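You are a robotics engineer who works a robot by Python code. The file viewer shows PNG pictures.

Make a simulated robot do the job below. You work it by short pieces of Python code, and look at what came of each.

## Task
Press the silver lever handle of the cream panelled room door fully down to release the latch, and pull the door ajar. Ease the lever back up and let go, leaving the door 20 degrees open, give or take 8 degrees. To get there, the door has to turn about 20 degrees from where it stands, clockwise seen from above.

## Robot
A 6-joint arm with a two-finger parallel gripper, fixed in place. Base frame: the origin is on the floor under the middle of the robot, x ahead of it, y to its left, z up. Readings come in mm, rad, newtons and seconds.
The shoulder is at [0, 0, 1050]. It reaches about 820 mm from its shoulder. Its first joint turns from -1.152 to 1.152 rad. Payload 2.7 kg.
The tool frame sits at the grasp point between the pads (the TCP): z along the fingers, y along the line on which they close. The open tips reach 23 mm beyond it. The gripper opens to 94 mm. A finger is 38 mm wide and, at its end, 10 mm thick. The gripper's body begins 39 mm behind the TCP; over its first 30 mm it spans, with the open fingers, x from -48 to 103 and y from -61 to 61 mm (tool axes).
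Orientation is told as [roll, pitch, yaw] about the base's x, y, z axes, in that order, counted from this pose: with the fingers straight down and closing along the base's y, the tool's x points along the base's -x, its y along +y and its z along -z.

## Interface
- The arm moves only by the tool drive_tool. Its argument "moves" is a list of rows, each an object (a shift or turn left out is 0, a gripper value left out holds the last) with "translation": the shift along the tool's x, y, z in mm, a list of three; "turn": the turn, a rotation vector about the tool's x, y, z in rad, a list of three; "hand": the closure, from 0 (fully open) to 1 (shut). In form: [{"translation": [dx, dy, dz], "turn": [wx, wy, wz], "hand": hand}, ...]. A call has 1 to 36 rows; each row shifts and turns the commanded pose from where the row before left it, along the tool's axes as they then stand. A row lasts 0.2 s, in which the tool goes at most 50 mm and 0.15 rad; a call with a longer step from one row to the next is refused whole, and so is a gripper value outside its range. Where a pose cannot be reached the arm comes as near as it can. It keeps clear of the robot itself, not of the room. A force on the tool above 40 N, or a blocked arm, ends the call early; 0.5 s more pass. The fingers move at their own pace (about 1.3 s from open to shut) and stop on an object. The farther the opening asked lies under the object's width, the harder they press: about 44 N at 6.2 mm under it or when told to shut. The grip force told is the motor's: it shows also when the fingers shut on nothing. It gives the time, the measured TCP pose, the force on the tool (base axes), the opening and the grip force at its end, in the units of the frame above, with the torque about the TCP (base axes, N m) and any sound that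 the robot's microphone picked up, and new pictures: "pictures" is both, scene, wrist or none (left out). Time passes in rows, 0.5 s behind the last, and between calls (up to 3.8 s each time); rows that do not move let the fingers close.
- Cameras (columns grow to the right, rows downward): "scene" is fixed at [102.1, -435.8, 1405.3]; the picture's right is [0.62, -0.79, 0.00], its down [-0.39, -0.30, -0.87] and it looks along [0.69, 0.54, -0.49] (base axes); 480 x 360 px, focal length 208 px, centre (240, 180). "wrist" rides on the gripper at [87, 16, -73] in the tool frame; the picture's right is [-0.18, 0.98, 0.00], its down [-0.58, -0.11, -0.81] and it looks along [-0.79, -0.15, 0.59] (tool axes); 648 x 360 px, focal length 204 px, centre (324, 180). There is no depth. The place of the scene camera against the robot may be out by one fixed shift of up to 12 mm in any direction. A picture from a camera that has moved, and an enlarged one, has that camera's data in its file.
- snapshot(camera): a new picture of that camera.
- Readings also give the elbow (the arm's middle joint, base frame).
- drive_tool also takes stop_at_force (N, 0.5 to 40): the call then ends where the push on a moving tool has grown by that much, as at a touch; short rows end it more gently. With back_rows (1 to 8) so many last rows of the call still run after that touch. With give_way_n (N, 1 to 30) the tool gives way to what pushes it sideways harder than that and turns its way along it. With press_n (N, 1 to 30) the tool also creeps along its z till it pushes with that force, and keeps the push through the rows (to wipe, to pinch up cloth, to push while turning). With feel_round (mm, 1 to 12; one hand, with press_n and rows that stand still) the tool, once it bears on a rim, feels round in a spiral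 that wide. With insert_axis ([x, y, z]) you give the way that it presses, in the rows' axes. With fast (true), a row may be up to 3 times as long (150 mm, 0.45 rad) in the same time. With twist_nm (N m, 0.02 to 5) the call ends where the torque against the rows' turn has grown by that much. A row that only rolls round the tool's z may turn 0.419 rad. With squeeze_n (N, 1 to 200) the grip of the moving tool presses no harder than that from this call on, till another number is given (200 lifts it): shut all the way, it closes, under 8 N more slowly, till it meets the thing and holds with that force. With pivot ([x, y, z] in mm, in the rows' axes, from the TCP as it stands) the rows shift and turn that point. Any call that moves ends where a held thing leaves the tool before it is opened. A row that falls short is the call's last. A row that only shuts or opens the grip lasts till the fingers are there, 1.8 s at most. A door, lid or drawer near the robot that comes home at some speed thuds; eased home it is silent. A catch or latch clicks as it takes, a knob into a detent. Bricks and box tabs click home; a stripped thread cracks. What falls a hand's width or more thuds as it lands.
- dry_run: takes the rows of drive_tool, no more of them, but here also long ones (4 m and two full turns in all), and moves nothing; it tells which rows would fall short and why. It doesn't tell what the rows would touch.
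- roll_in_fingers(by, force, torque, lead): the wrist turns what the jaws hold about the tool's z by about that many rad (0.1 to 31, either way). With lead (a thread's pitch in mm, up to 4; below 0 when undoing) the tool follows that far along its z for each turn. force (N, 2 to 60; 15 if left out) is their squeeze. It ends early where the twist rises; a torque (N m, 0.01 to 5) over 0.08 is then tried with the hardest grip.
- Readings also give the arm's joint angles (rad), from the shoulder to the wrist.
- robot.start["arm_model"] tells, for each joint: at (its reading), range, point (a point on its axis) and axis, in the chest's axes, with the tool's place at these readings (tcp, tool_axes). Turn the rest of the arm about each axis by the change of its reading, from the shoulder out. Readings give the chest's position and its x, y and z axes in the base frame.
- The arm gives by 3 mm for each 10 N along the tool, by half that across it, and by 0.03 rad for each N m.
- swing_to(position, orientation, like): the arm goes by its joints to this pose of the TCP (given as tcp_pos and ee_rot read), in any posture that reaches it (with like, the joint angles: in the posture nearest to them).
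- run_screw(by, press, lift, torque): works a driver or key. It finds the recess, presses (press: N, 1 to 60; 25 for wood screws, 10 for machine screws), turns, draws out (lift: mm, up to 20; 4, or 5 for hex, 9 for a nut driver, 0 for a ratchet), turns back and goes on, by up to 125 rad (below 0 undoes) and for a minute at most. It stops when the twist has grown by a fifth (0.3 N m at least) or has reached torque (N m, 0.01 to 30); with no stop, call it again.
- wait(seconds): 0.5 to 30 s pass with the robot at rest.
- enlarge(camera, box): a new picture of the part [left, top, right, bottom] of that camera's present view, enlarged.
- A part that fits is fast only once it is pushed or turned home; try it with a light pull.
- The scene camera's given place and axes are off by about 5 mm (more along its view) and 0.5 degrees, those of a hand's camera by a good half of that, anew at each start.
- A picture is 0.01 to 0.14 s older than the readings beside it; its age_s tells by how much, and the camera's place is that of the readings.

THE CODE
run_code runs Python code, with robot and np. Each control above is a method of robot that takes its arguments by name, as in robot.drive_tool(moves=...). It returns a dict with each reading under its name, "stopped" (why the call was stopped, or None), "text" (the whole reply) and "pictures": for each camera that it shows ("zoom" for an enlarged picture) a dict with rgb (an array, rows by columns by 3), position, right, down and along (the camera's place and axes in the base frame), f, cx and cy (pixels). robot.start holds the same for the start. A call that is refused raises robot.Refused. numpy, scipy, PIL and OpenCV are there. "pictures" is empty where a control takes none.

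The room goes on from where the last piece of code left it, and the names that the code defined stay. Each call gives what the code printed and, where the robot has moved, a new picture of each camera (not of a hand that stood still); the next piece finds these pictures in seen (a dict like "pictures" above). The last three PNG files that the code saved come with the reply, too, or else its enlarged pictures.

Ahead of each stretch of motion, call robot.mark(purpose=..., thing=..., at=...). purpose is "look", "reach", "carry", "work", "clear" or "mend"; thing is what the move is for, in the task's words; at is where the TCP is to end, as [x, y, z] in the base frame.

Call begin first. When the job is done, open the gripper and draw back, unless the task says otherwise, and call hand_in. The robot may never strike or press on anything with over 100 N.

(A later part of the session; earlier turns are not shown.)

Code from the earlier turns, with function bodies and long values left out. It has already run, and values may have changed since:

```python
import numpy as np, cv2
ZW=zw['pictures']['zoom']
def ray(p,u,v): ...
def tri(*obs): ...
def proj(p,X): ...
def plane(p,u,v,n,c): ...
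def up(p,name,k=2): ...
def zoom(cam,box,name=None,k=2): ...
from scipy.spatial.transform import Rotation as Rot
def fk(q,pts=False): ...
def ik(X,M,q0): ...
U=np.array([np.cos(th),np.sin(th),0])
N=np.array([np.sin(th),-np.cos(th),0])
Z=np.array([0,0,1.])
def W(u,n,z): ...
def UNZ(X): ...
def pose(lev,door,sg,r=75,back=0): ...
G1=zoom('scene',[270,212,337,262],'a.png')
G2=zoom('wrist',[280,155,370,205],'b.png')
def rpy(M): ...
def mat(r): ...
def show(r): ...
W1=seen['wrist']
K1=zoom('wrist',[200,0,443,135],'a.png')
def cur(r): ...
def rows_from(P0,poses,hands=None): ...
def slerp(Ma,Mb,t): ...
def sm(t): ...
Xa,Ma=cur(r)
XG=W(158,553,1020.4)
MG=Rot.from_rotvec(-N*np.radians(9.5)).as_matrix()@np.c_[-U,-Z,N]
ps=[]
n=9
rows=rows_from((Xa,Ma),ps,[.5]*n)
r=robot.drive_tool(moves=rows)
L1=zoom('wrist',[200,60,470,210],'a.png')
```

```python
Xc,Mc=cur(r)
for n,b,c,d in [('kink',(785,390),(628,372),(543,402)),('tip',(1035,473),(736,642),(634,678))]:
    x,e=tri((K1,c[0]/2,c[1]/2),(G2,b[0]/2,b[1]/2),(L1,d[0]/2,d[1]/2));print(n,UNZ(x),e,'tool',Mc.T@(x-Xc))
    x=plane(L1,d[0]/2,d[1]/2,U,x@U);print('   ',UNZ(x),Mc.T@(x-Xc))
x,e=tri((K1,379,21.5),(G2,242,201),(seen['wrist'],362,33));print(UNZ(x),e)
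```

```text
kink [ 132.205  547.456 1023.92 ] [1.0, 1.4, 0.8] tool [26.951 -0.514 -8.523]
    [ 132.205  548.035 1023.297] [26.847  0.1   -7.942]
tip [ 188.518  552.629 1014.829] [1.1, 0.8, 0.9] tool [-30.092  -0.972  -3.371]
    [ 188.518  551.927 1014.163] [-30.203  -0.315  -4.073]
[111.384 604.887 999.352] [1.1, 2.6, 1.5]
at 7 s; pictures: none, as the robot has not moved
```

```python
SP=W(69.5,553,1020.5);H=W(786,600,0)
robot.mark(purpose='reach',thing='silver lever handle',at=Xc.tolist())
r=robot.drive_tool(moves=[{'hand':1.0}]);show(r)
PG=cur(r)
def gp(lev,door,back=0):
    X,M=PG
    Rl=Rot.from_rotvec(-N*np.radians(lev)).as_matrix()
    X=SP+Rl@(X-SP)-back*N;M=Rl@M
    Rd=Rot.from_rotvec(-Z*np.radians(door)).as_matrix()
    return H+Rd@(X-H),Rd@M
def state(r):
    X,M=cur(r);F=np.array(r['contact_force']);T=np.array(r['torque'])
    d=UNZ(X-SP);d0=UNZ(PG[0]-SP)
    print('lever by pos',np.degrees(np.arctan2(-d[2],d[0])-np.arctan2(-d0[2],d0[0])),'Ftool',M.T@F,'Ttool',M.T@T,'spindle torque',(np.cross((X-SP)/1000,F)+T)@N)
state(r)
if np.linalg.norm(r['contact_force'])<15 and 10<r['gripper_width']<20:
    robot.mark(purpose='work',thing='silver lever handle: press down',at=gp(20,0)[0].tolist())
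    r=robot.drive_tool(moves=rows_from(gp(0,0),[gp(a,0) for a in (1.5,4,6.5,9,11.5,14,16,18,20)]),stop_at_force=25);show(r);state(r)
    L2=zoom('scene',[230,195,350,285],'b.png')
```

```text
clock: 8.1
tcp_pos: [506.9, -277.4, 1018.8]
ee_rot: [-1.571, 0.153, 0.793]
contact_force: [-0.3, 0.6, 0.5]
mean force: [0.03, -0.03, 0.05]
torque: [0.34, -0.32, 0.05]
gripper_width: 15.5
grip_force: 43.5
joint angles: [0.286, 0.688, 0.0, 1.836, 0.581, -1.035, -2.047]
elbow: [217.2, -64.3, 1277.9]
joints allow a turn about the tool's z of: [5.061, -0.873]
chest position: [0.3, 0.3, 1049.9]
chest axes: [[1.0, 0.0, 0.0], [0.0, 1.0, 0.0], [0.0, 0.0, 1.0]]
UNZ [ 158.405  555.703 1018.8  ] F [ 0.217 -0.635  0.5  ] T [0.011 0.467 0.05 ]
lever by pos 0.0 Ftool [-0.138 -0.527 -0.635] Ttool [-0.003 -0.051  0.467] spindle torque 0.5115986798079468
clock: 10.3
tcp_pos: [501.9, -279.6, 989.0]
ee_rot: [-1.569, 0.494, 0.796]
contact_force: [2.2, 1.2, -2.1]
torque: [0.57, -0.54, -0.01]
gripper_width: 15.5
grip_force: 43.6
joint angles: [0.297, 0.763, 0.0, 1.834, 0.55, -1.093, -2.34]
elbow: [231.8, -72.9, 1260.0]
joints allow a turn about the tool's z of: [5.236, -0.524]
chest position: [0.4, 0.3, 1049.9]
chest axes: [[1.0, 0.0, -0.0001], [0.0, 1.0, 0.0], [0.0001, 0.0, 1.0]]
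UNZ [153.328 553.688 989.   ] F [ 2.399  0.724 -2.1  ] T [ 0.016  0.785 -0.01 ]
lever by pos 19.499209860868532 Ftool [-3.106  0.711  0.734] Ttool [-0.016  0.001  0.785] spindle torque 0.6845522027809824
at 10 s; pictures: scene, wrist, b.png
```

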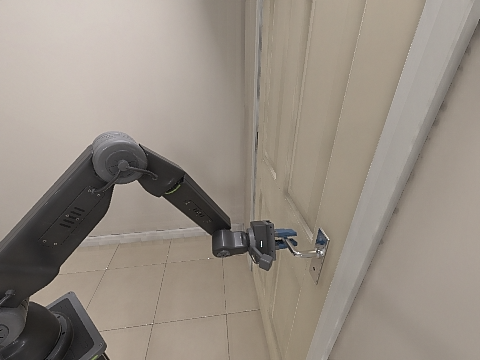

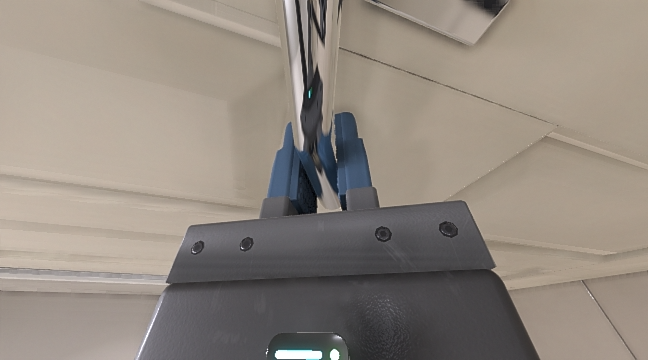

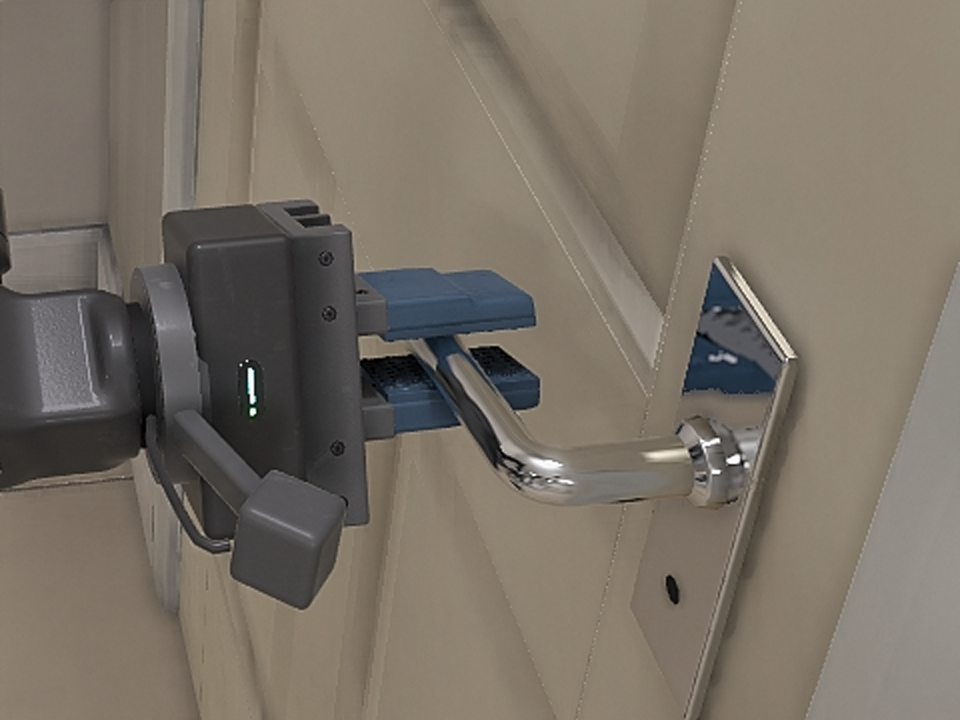

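```python
robot.mark(purpose='work',thing='silver lever handle: press fully down',at=gp(42,0)[0].tolist())
r=robot.drive_tool(moves=rows_from(gp(20,0),[gp(a,0) for a in np.arange(21.25,50.1,1.25)]),stop_at_force=10);show(r);state(r)
L2=zoom('scene',[230,205,350,295],'b.png')
```

```text
clock: 14.9
tcp_pos: [490.0, -291.6, 961.9]
ee_rot: [-1.586, 0.846, 0.788]
contact_force: [1.4, 1.0, -0.7]
torque: [0.28, -0.22, -0.03]
gripper_width: 15.5
grip_force: 43.9
joint angles: [0.33, 0.833, 0.0, 1.847, 0.482, -1.166, -2.625]
elbow: [243.5, -84.4, 1244.9]
joints allow a turn about the tool's z of: [5.585, -0.349]
chest position: [0.3, 0.3, 1049.9]
chest axes: [[1.0, 0.0, 0.0], [0.0, 1.0, 0.0], [0.0, 0.0, 1.0]]
stopped in row 21: the force on the tool changed by as much as was asked; the commanded pose now lies on the row's line, as far along as the tool got
UNZ [136.428 553.641 961.9  ] F [ 1.695  0.295 -0.7  ] T [ 0.04   0.354 -0.03 ]
lever by pos 40.108814088838656 Ftool [-1.649 -0.801  0.299] Ttool [-0.05  -0.006  0.354] spindle torque 0.40632058662955184
at 15 s; pictures: scene, wrist, b.png
```

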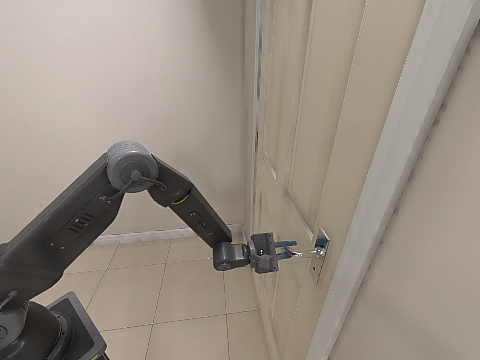

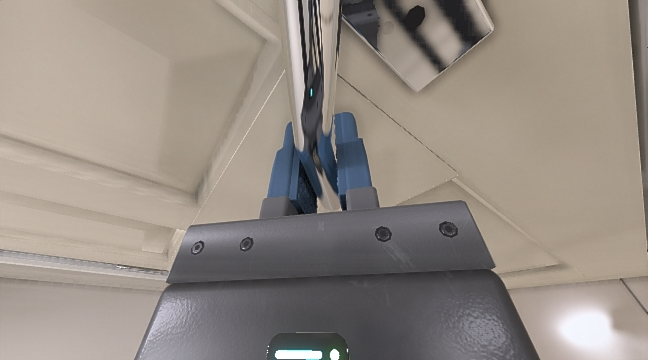

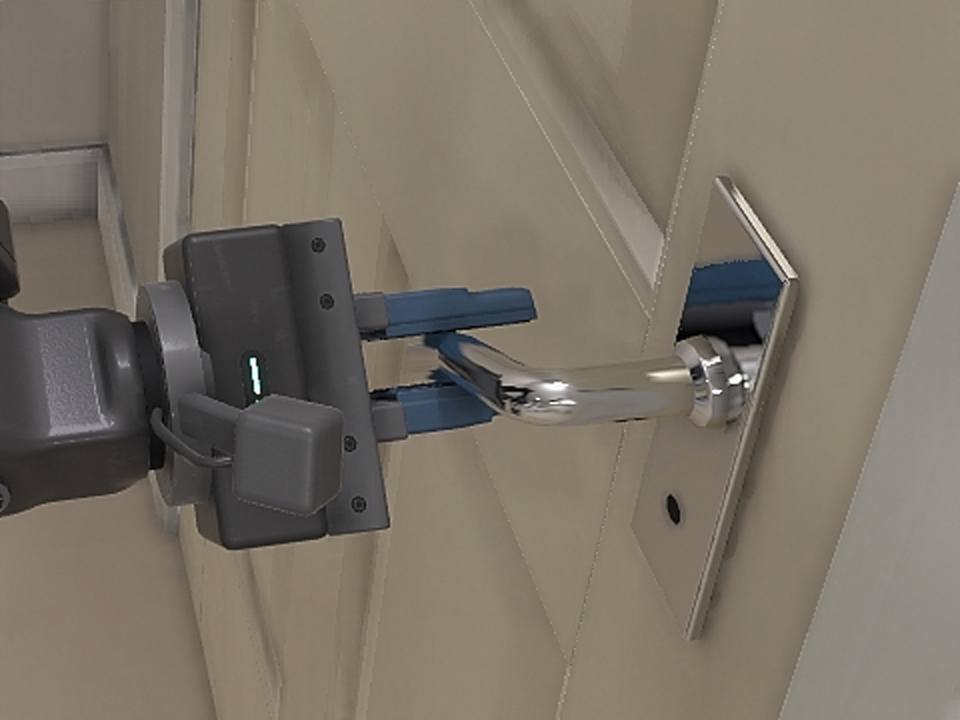

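```python
PL=cur(r)
def gq(dlev,door,P=None):
    X,M=P or PL
    Rl=Rot.from_rotvec(-N*np.radians(dlev)).as_matrix()
    X=SP+Rl@(X-SP);M=Rl@M
    Rd=Rot.from_rotvec(-Z*np.radians(door)).as_matrix()
    return H+Rd@(X-H),Rd@M
def state2(r):
    X,M=cur(r);F=np.array(r['contact_force']);T=np.array(r['torque'])
    from scipy.optimize import brentq
    f=lambda a:(H+Rot.from_rotvec(Z*a).as_matrix()@(X-H))@N-554
    a=brentq(f,-.2,.8);Ri=Rot.from_rotvec(Z*a).as_matrix()
    X0=H+Ri@(X-H);d=UNZ(X0-SP);d0=UNZ(PG[0]-SP)
    print('door',np.degrees(a),'lever',np.degrees(np.arctan2(-d[2],d[0])-np.arctan2(-d0[2],d0[0])),'r',np.hypot(d[0],d[2]),'F door',UNZ(Ri@F),'T door',UNZ(Ri@T),'spindle torque',(np.cross((X0-SP)/1000,Ri@F)+Ri@T)@N)
seq=[(1.3,0),(2.5,0),(2.5,.15),(2.5,.45),(2.5,.85),(2.5,1.25),(2.5,1.65),(2.5,2.05),(2.5,2.45)]
robot.mark(purpose='work',thing='room door: pull ajar with the lever down',at=gq(2.5,20)[0].tolist())
r=robot.drive_tool(moves=rows_from(PL,[gq(*a) for a in seq]),stop_at_force=25);show(r);state2(r)
L2=zoom('scene',[230,205,350,295],'b.png')
```

```text
clock: 17.1
tcp_pos: [473.1, -270.9, 962.0]
ee_rot: [-1.596, 0.854, 0.743]
contact_force: [5.0, 4.3, 3.4]
torque: [1.06, -1.13, 0.19]
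gripper_width: 15.5
grip_force: 43.9
joint angles: [0.284, 0.806, 0.0, 1.92, 0.559, -1.229, -2.641]
elbow: [242.0, -69.6, 1250.7]
joints allow a turn about the tool's z of: [5.585, -0.175]
chest position: [0.3, 0.4, 1049.9]
chest axes: [[1.0, 0.0, 0.0], [0.0, 1.0, -0.0001], [0.0, 0.0001, 1.0]]
UNZ [139.301 527.073 962.   ] F [6.572 0.541 3.4  ] T [-0.06   1.548  0.19 ]
door 2.3807853495302593 lever 39.890654905279035 r 89.19370001519786 F door [6.589 0.267 3.4  ] T door [0.004 1.549 0.19 ] spindle torque 2.163742228438569
at 17 s; pictures: scene, wrist, b.png
```

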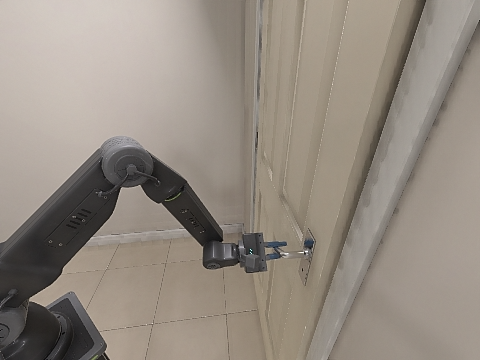

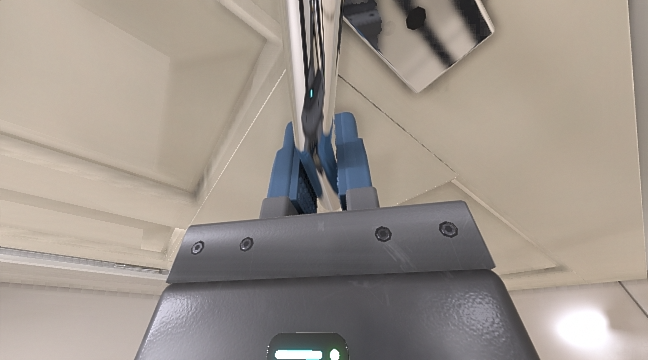

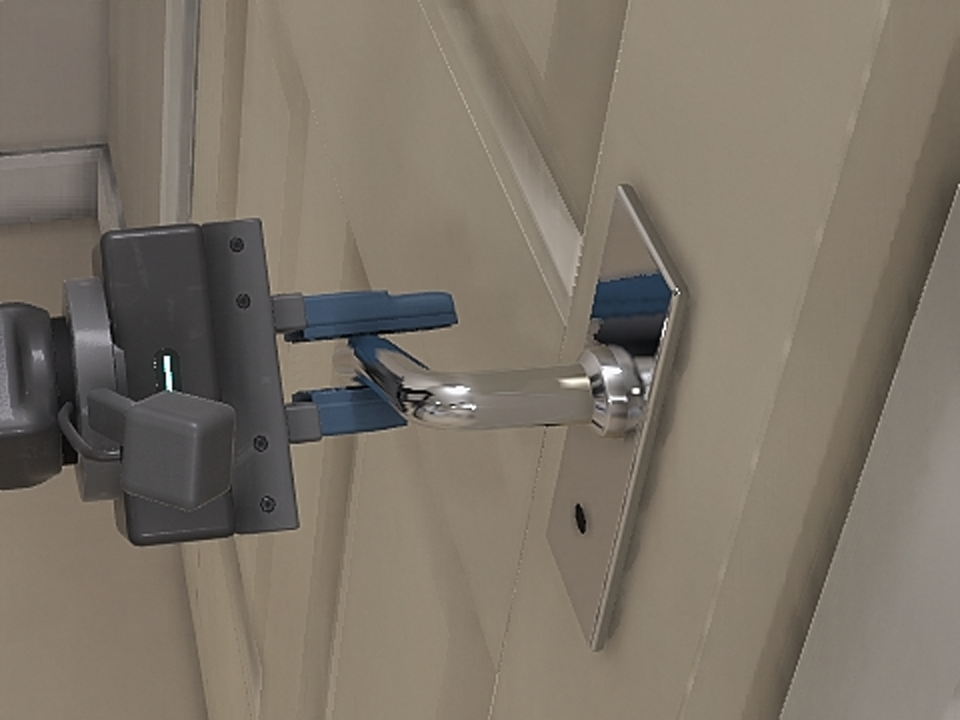

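```python
n=20
seq=[(2.5-1.3*sm(2*t),2.45+(20-2.45)*sm(t)) for t in np.arange(1,n+1)/n]
rows=rows_from(gq(2.5,2.45),[gq(*a) for a in seq])
d=robot.dry_run(moves=rows);print(d['text'])
robot.mark(purpose='work',thing='room door: pull ajar to 20 degrees',at=gq(1.2,20)[0].tolist())
r=robot.drive_tool(moves=rows);show(r);state2(r)
```

```text
every row is in reach
clock: 21.3
tcp_pos: [375.0, -98.9, 961.8]
ee_rot: [-1.587, 0.848, 0.435]
contact_force: [2.0, -0.2, 5.0]
torque: [0.38, -0.67, -0.08]
gripper_width: 15.5
grip_force: 44.4
joint angles: [-0.218, 0.717, 0.0, 2.135, 1.347, -1.515, -2.702]
elbow: [225.4, 51.1, 1270.2]
joints allow a turn about the tool's z of: [5.585, -0.175]
chest position: [0.3, 0.3, 1049.9]
chest axes: [[1.0, 0.0, 0.0], [0.0, 1.0, 0.0], [0.0, 0.0, 1.0]]
UNZ [192.888 336.453 961.8  ] F [1.262 1.564 5.   ] T [-0.21   0.741 -0.08 ]
door 19.89355743542263 lever 39.25105055355875 r 90.66918668581876 F door [1.719 1.042 5.   ] T door [ 0.054  0.768 -0.08 ] spindle torque 1.2147494446066973
at 21 s; pictures: scene, wrist
```

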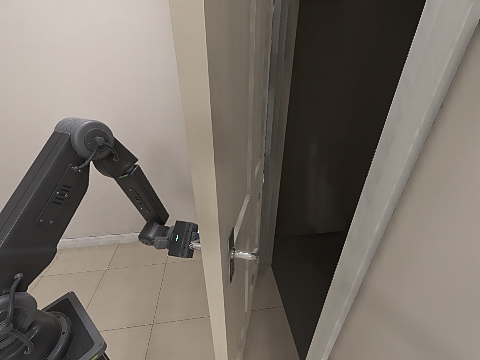

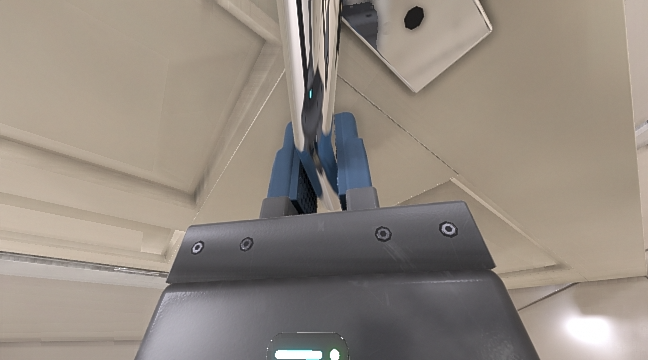

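```python
n=14
def gr(a,t):
    X,M=gq(a,20);return X+t*1.0*(Rot.from_rotvec(-Z*np.radians(20)).as_matrix()@U),M
ps=[gr(1.2+(-39.9-1.2)*sm(t),sm(t)) for t in np.arange(1,n+1)/n]
robot.mark(purpose='work',thing='silver lever handle: ease back up',at=ps[-1][0].tolist())
r=robot.drive_tool(moves=rows_from(gq(1.2,20),ps));show(r);state2(r)
```

```text
clock: 24.6
tcp_pos: [392.2, -89.3, 1017.8]
ee_rot: [-1.588, 0.168, 0.436]
contact_force: [-7.6, -1.3, 3.1]
torque: [-0.03, 0.07, 0.1]
gripper_width: 15.5
grip_force: 44.4
joint angles: [-0.234, 0.559, 0.0, 2.093, 1.382, -1.489, -2.22]
elbow: [189.0, 46.3, 1306.9]
joints allow a turn about the tool's z of: [5.236, -0.698]
chest position: [0.1, 0.3, 1049.9]
chest axes: [[1.0, 0.0, 0.0002], [0.0, 1.0, 0.0], [-0.0002, 0.0, 1.0]]
UNZ [ 211.801  341.959 1017.8  ] F [-6.262 -4.499  3.1  ] T [ 0.029 -0.071  0.1  ]
door 20.00835384158591 lever 0.6487303669332404 r 88.70809429286619 F door [-7.423 -2.084  3.1  ] T door [ 0.003 -0.076  0.1  ] spindle torque 0.17872291078296407
at 25 s; pictures: scene, wrist
```

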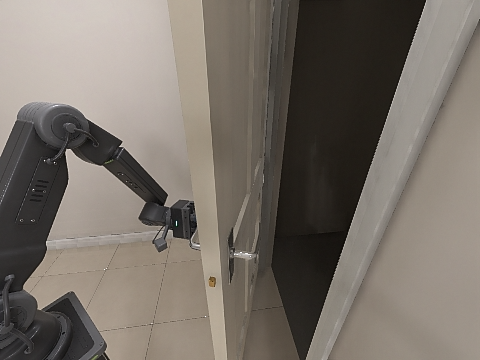

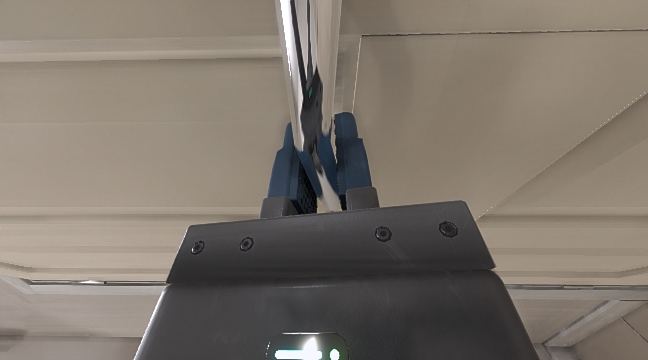

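```python
X,M=cur(r)
n=8;dd=np.diff([120*sm(t) for t in np.arange(n+1)/n])
rows=[{'hand':0.6}]+[{'translation':[0,0,-float(a)],'hand':0.0} for a in dd]
d=robot.dry_run(moves=rows);print(d['text'])
if 'every row is in reach' in d['text']:
    robot.mark(purpose='clear',thing='silver lever handle',at=(X-120*M[:,2]).tolist())
    r=robot.drive_tool(moves=rows);show(r)
    Q1=zoom('scene',[160,210,360,360],'a.png')
    Q2=zoom('wrist',[200,0,443,135],'b.png')
```

```text
every row is in reach
clock: 27.7
tcp_pos: [344.9, 20.2, 1016.8]
ee_rot: [-1.587, 0.166, 0.433]
contact_force: [0.3, 0.0, -0.8]
torque: [0.04, 0.04, 0.01]
gripper_width: 93.3
grip_force: 0.2
joint angles: [-0.559, 0.555, 0.0, 2.103, 1.67, -1.641, -2.217]
elbow: [166.1, 102.8, 1307.8]
joints allow a turn about the tool's z of: [5.061, -0.698]
chest position: [0.3, 0.3, 1049.9]
chest axes: [[1.0, 0.0, 0.0], [0.0, 1.0, 0.0], [0.0, 0.0, 1.0]]
heard: thud
UNZ [ 256.556  231.394 1016.8  ] F [ 0.211  0.214 -0.8  ] T [0.057 0.    0.01 ]
at 28 s; pictures: scene, wrist, a.png, b.png
```

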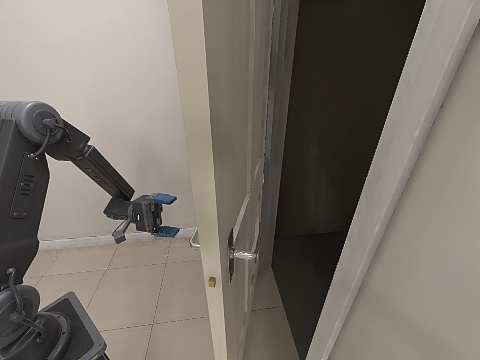

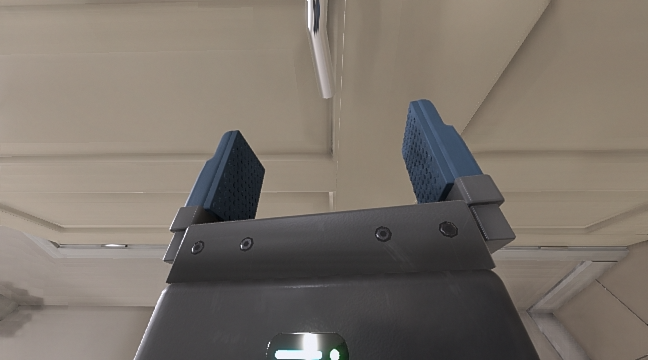

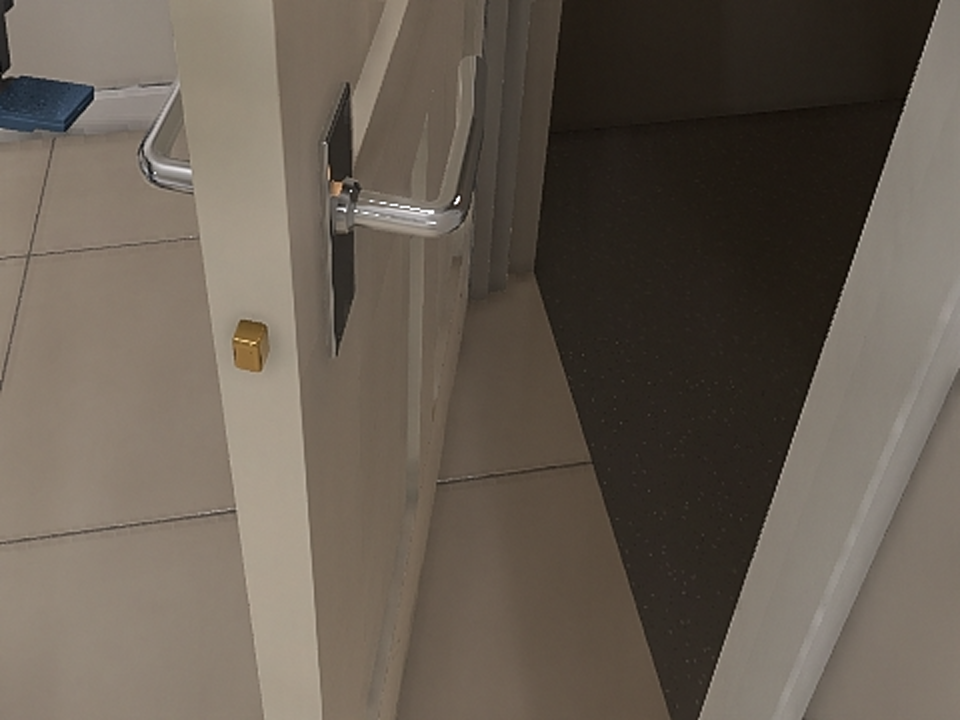

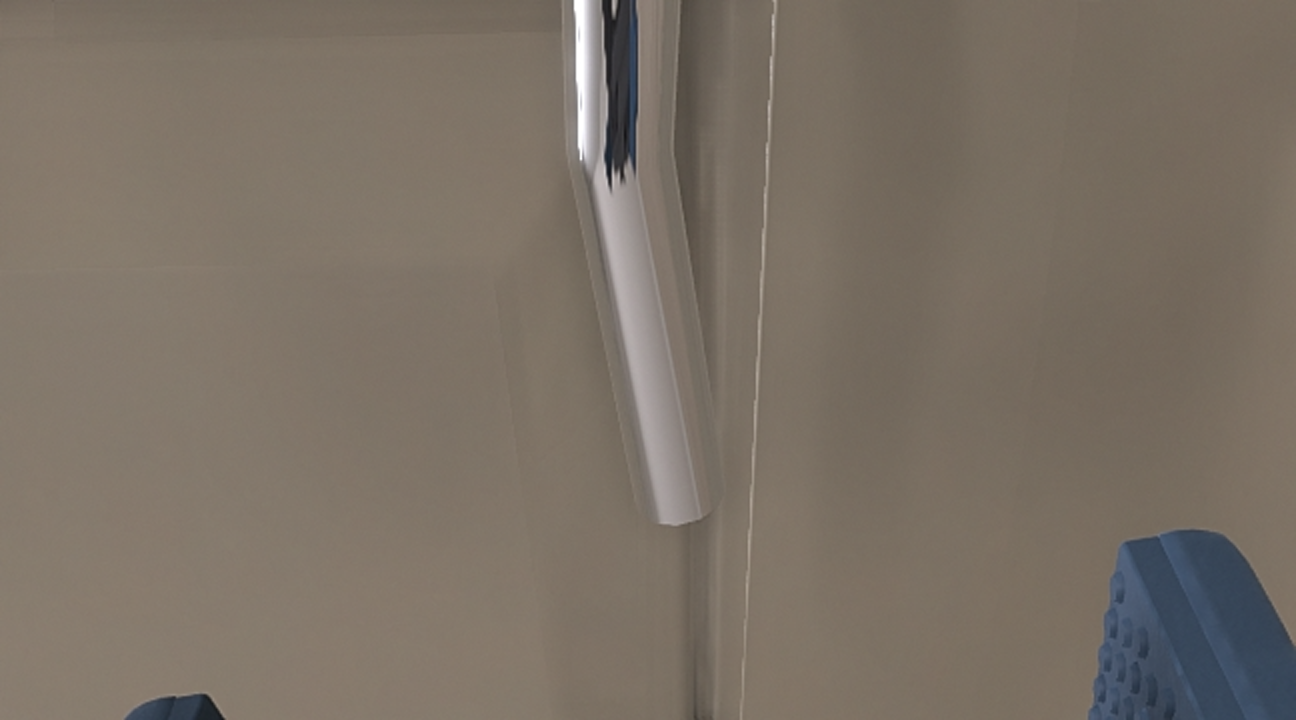

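```python
P=[plane(Q1,u/2,v/2,[0,0,1],8) for u,v in [(397,716),(438,483),(469,302)]]
d=P[-1]-P[0];print('door open by',45.4-np.degrees(np.arctan2(d[1],d[0])))
Rd=Rot.from_rotvec(-Z*np.radians(20)).as_matrix()
for n_,x in [('kink',W(132.2,547.5,1023.9)),('tip',W(188.5,552.6,1014.8))]:
    print(n_,proj(Q2,H+Rd@(x-H))*2)
a=seen['scene']['rgb'].astype(float)
p=robot.snapshot(camera='scene');b=p['pictures']['scene']['rgb'].astype(float)
print(p['text'])
for im in (a,b):
    g=im[60:64,165:215].mean((0,2));print(np.argsort(-np.abs(np.diff(g)))[:4]+165)
up(p['pictures']['scene'],'a.png')
```

```text
door open by 20.219038032385136
kink [614.689 164.248]
tip [679.503 506.209]
taken
[205 174 204 173]
[205 174 204 176]
at 28 s; pictures: a.png
```

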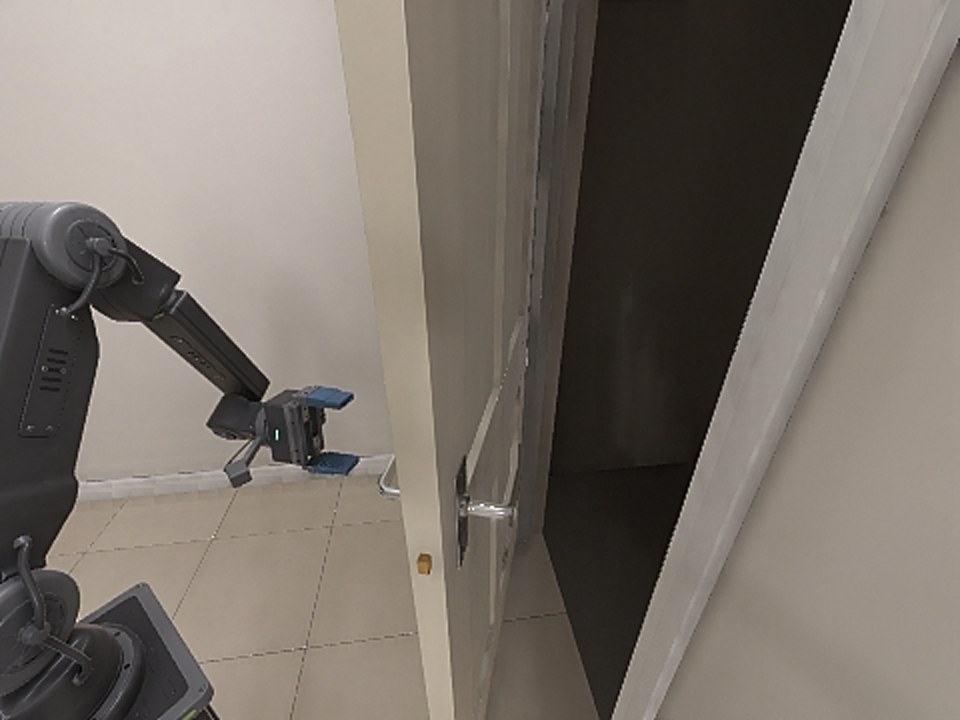

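Request:
hand_in()

```text
Handed in.
```

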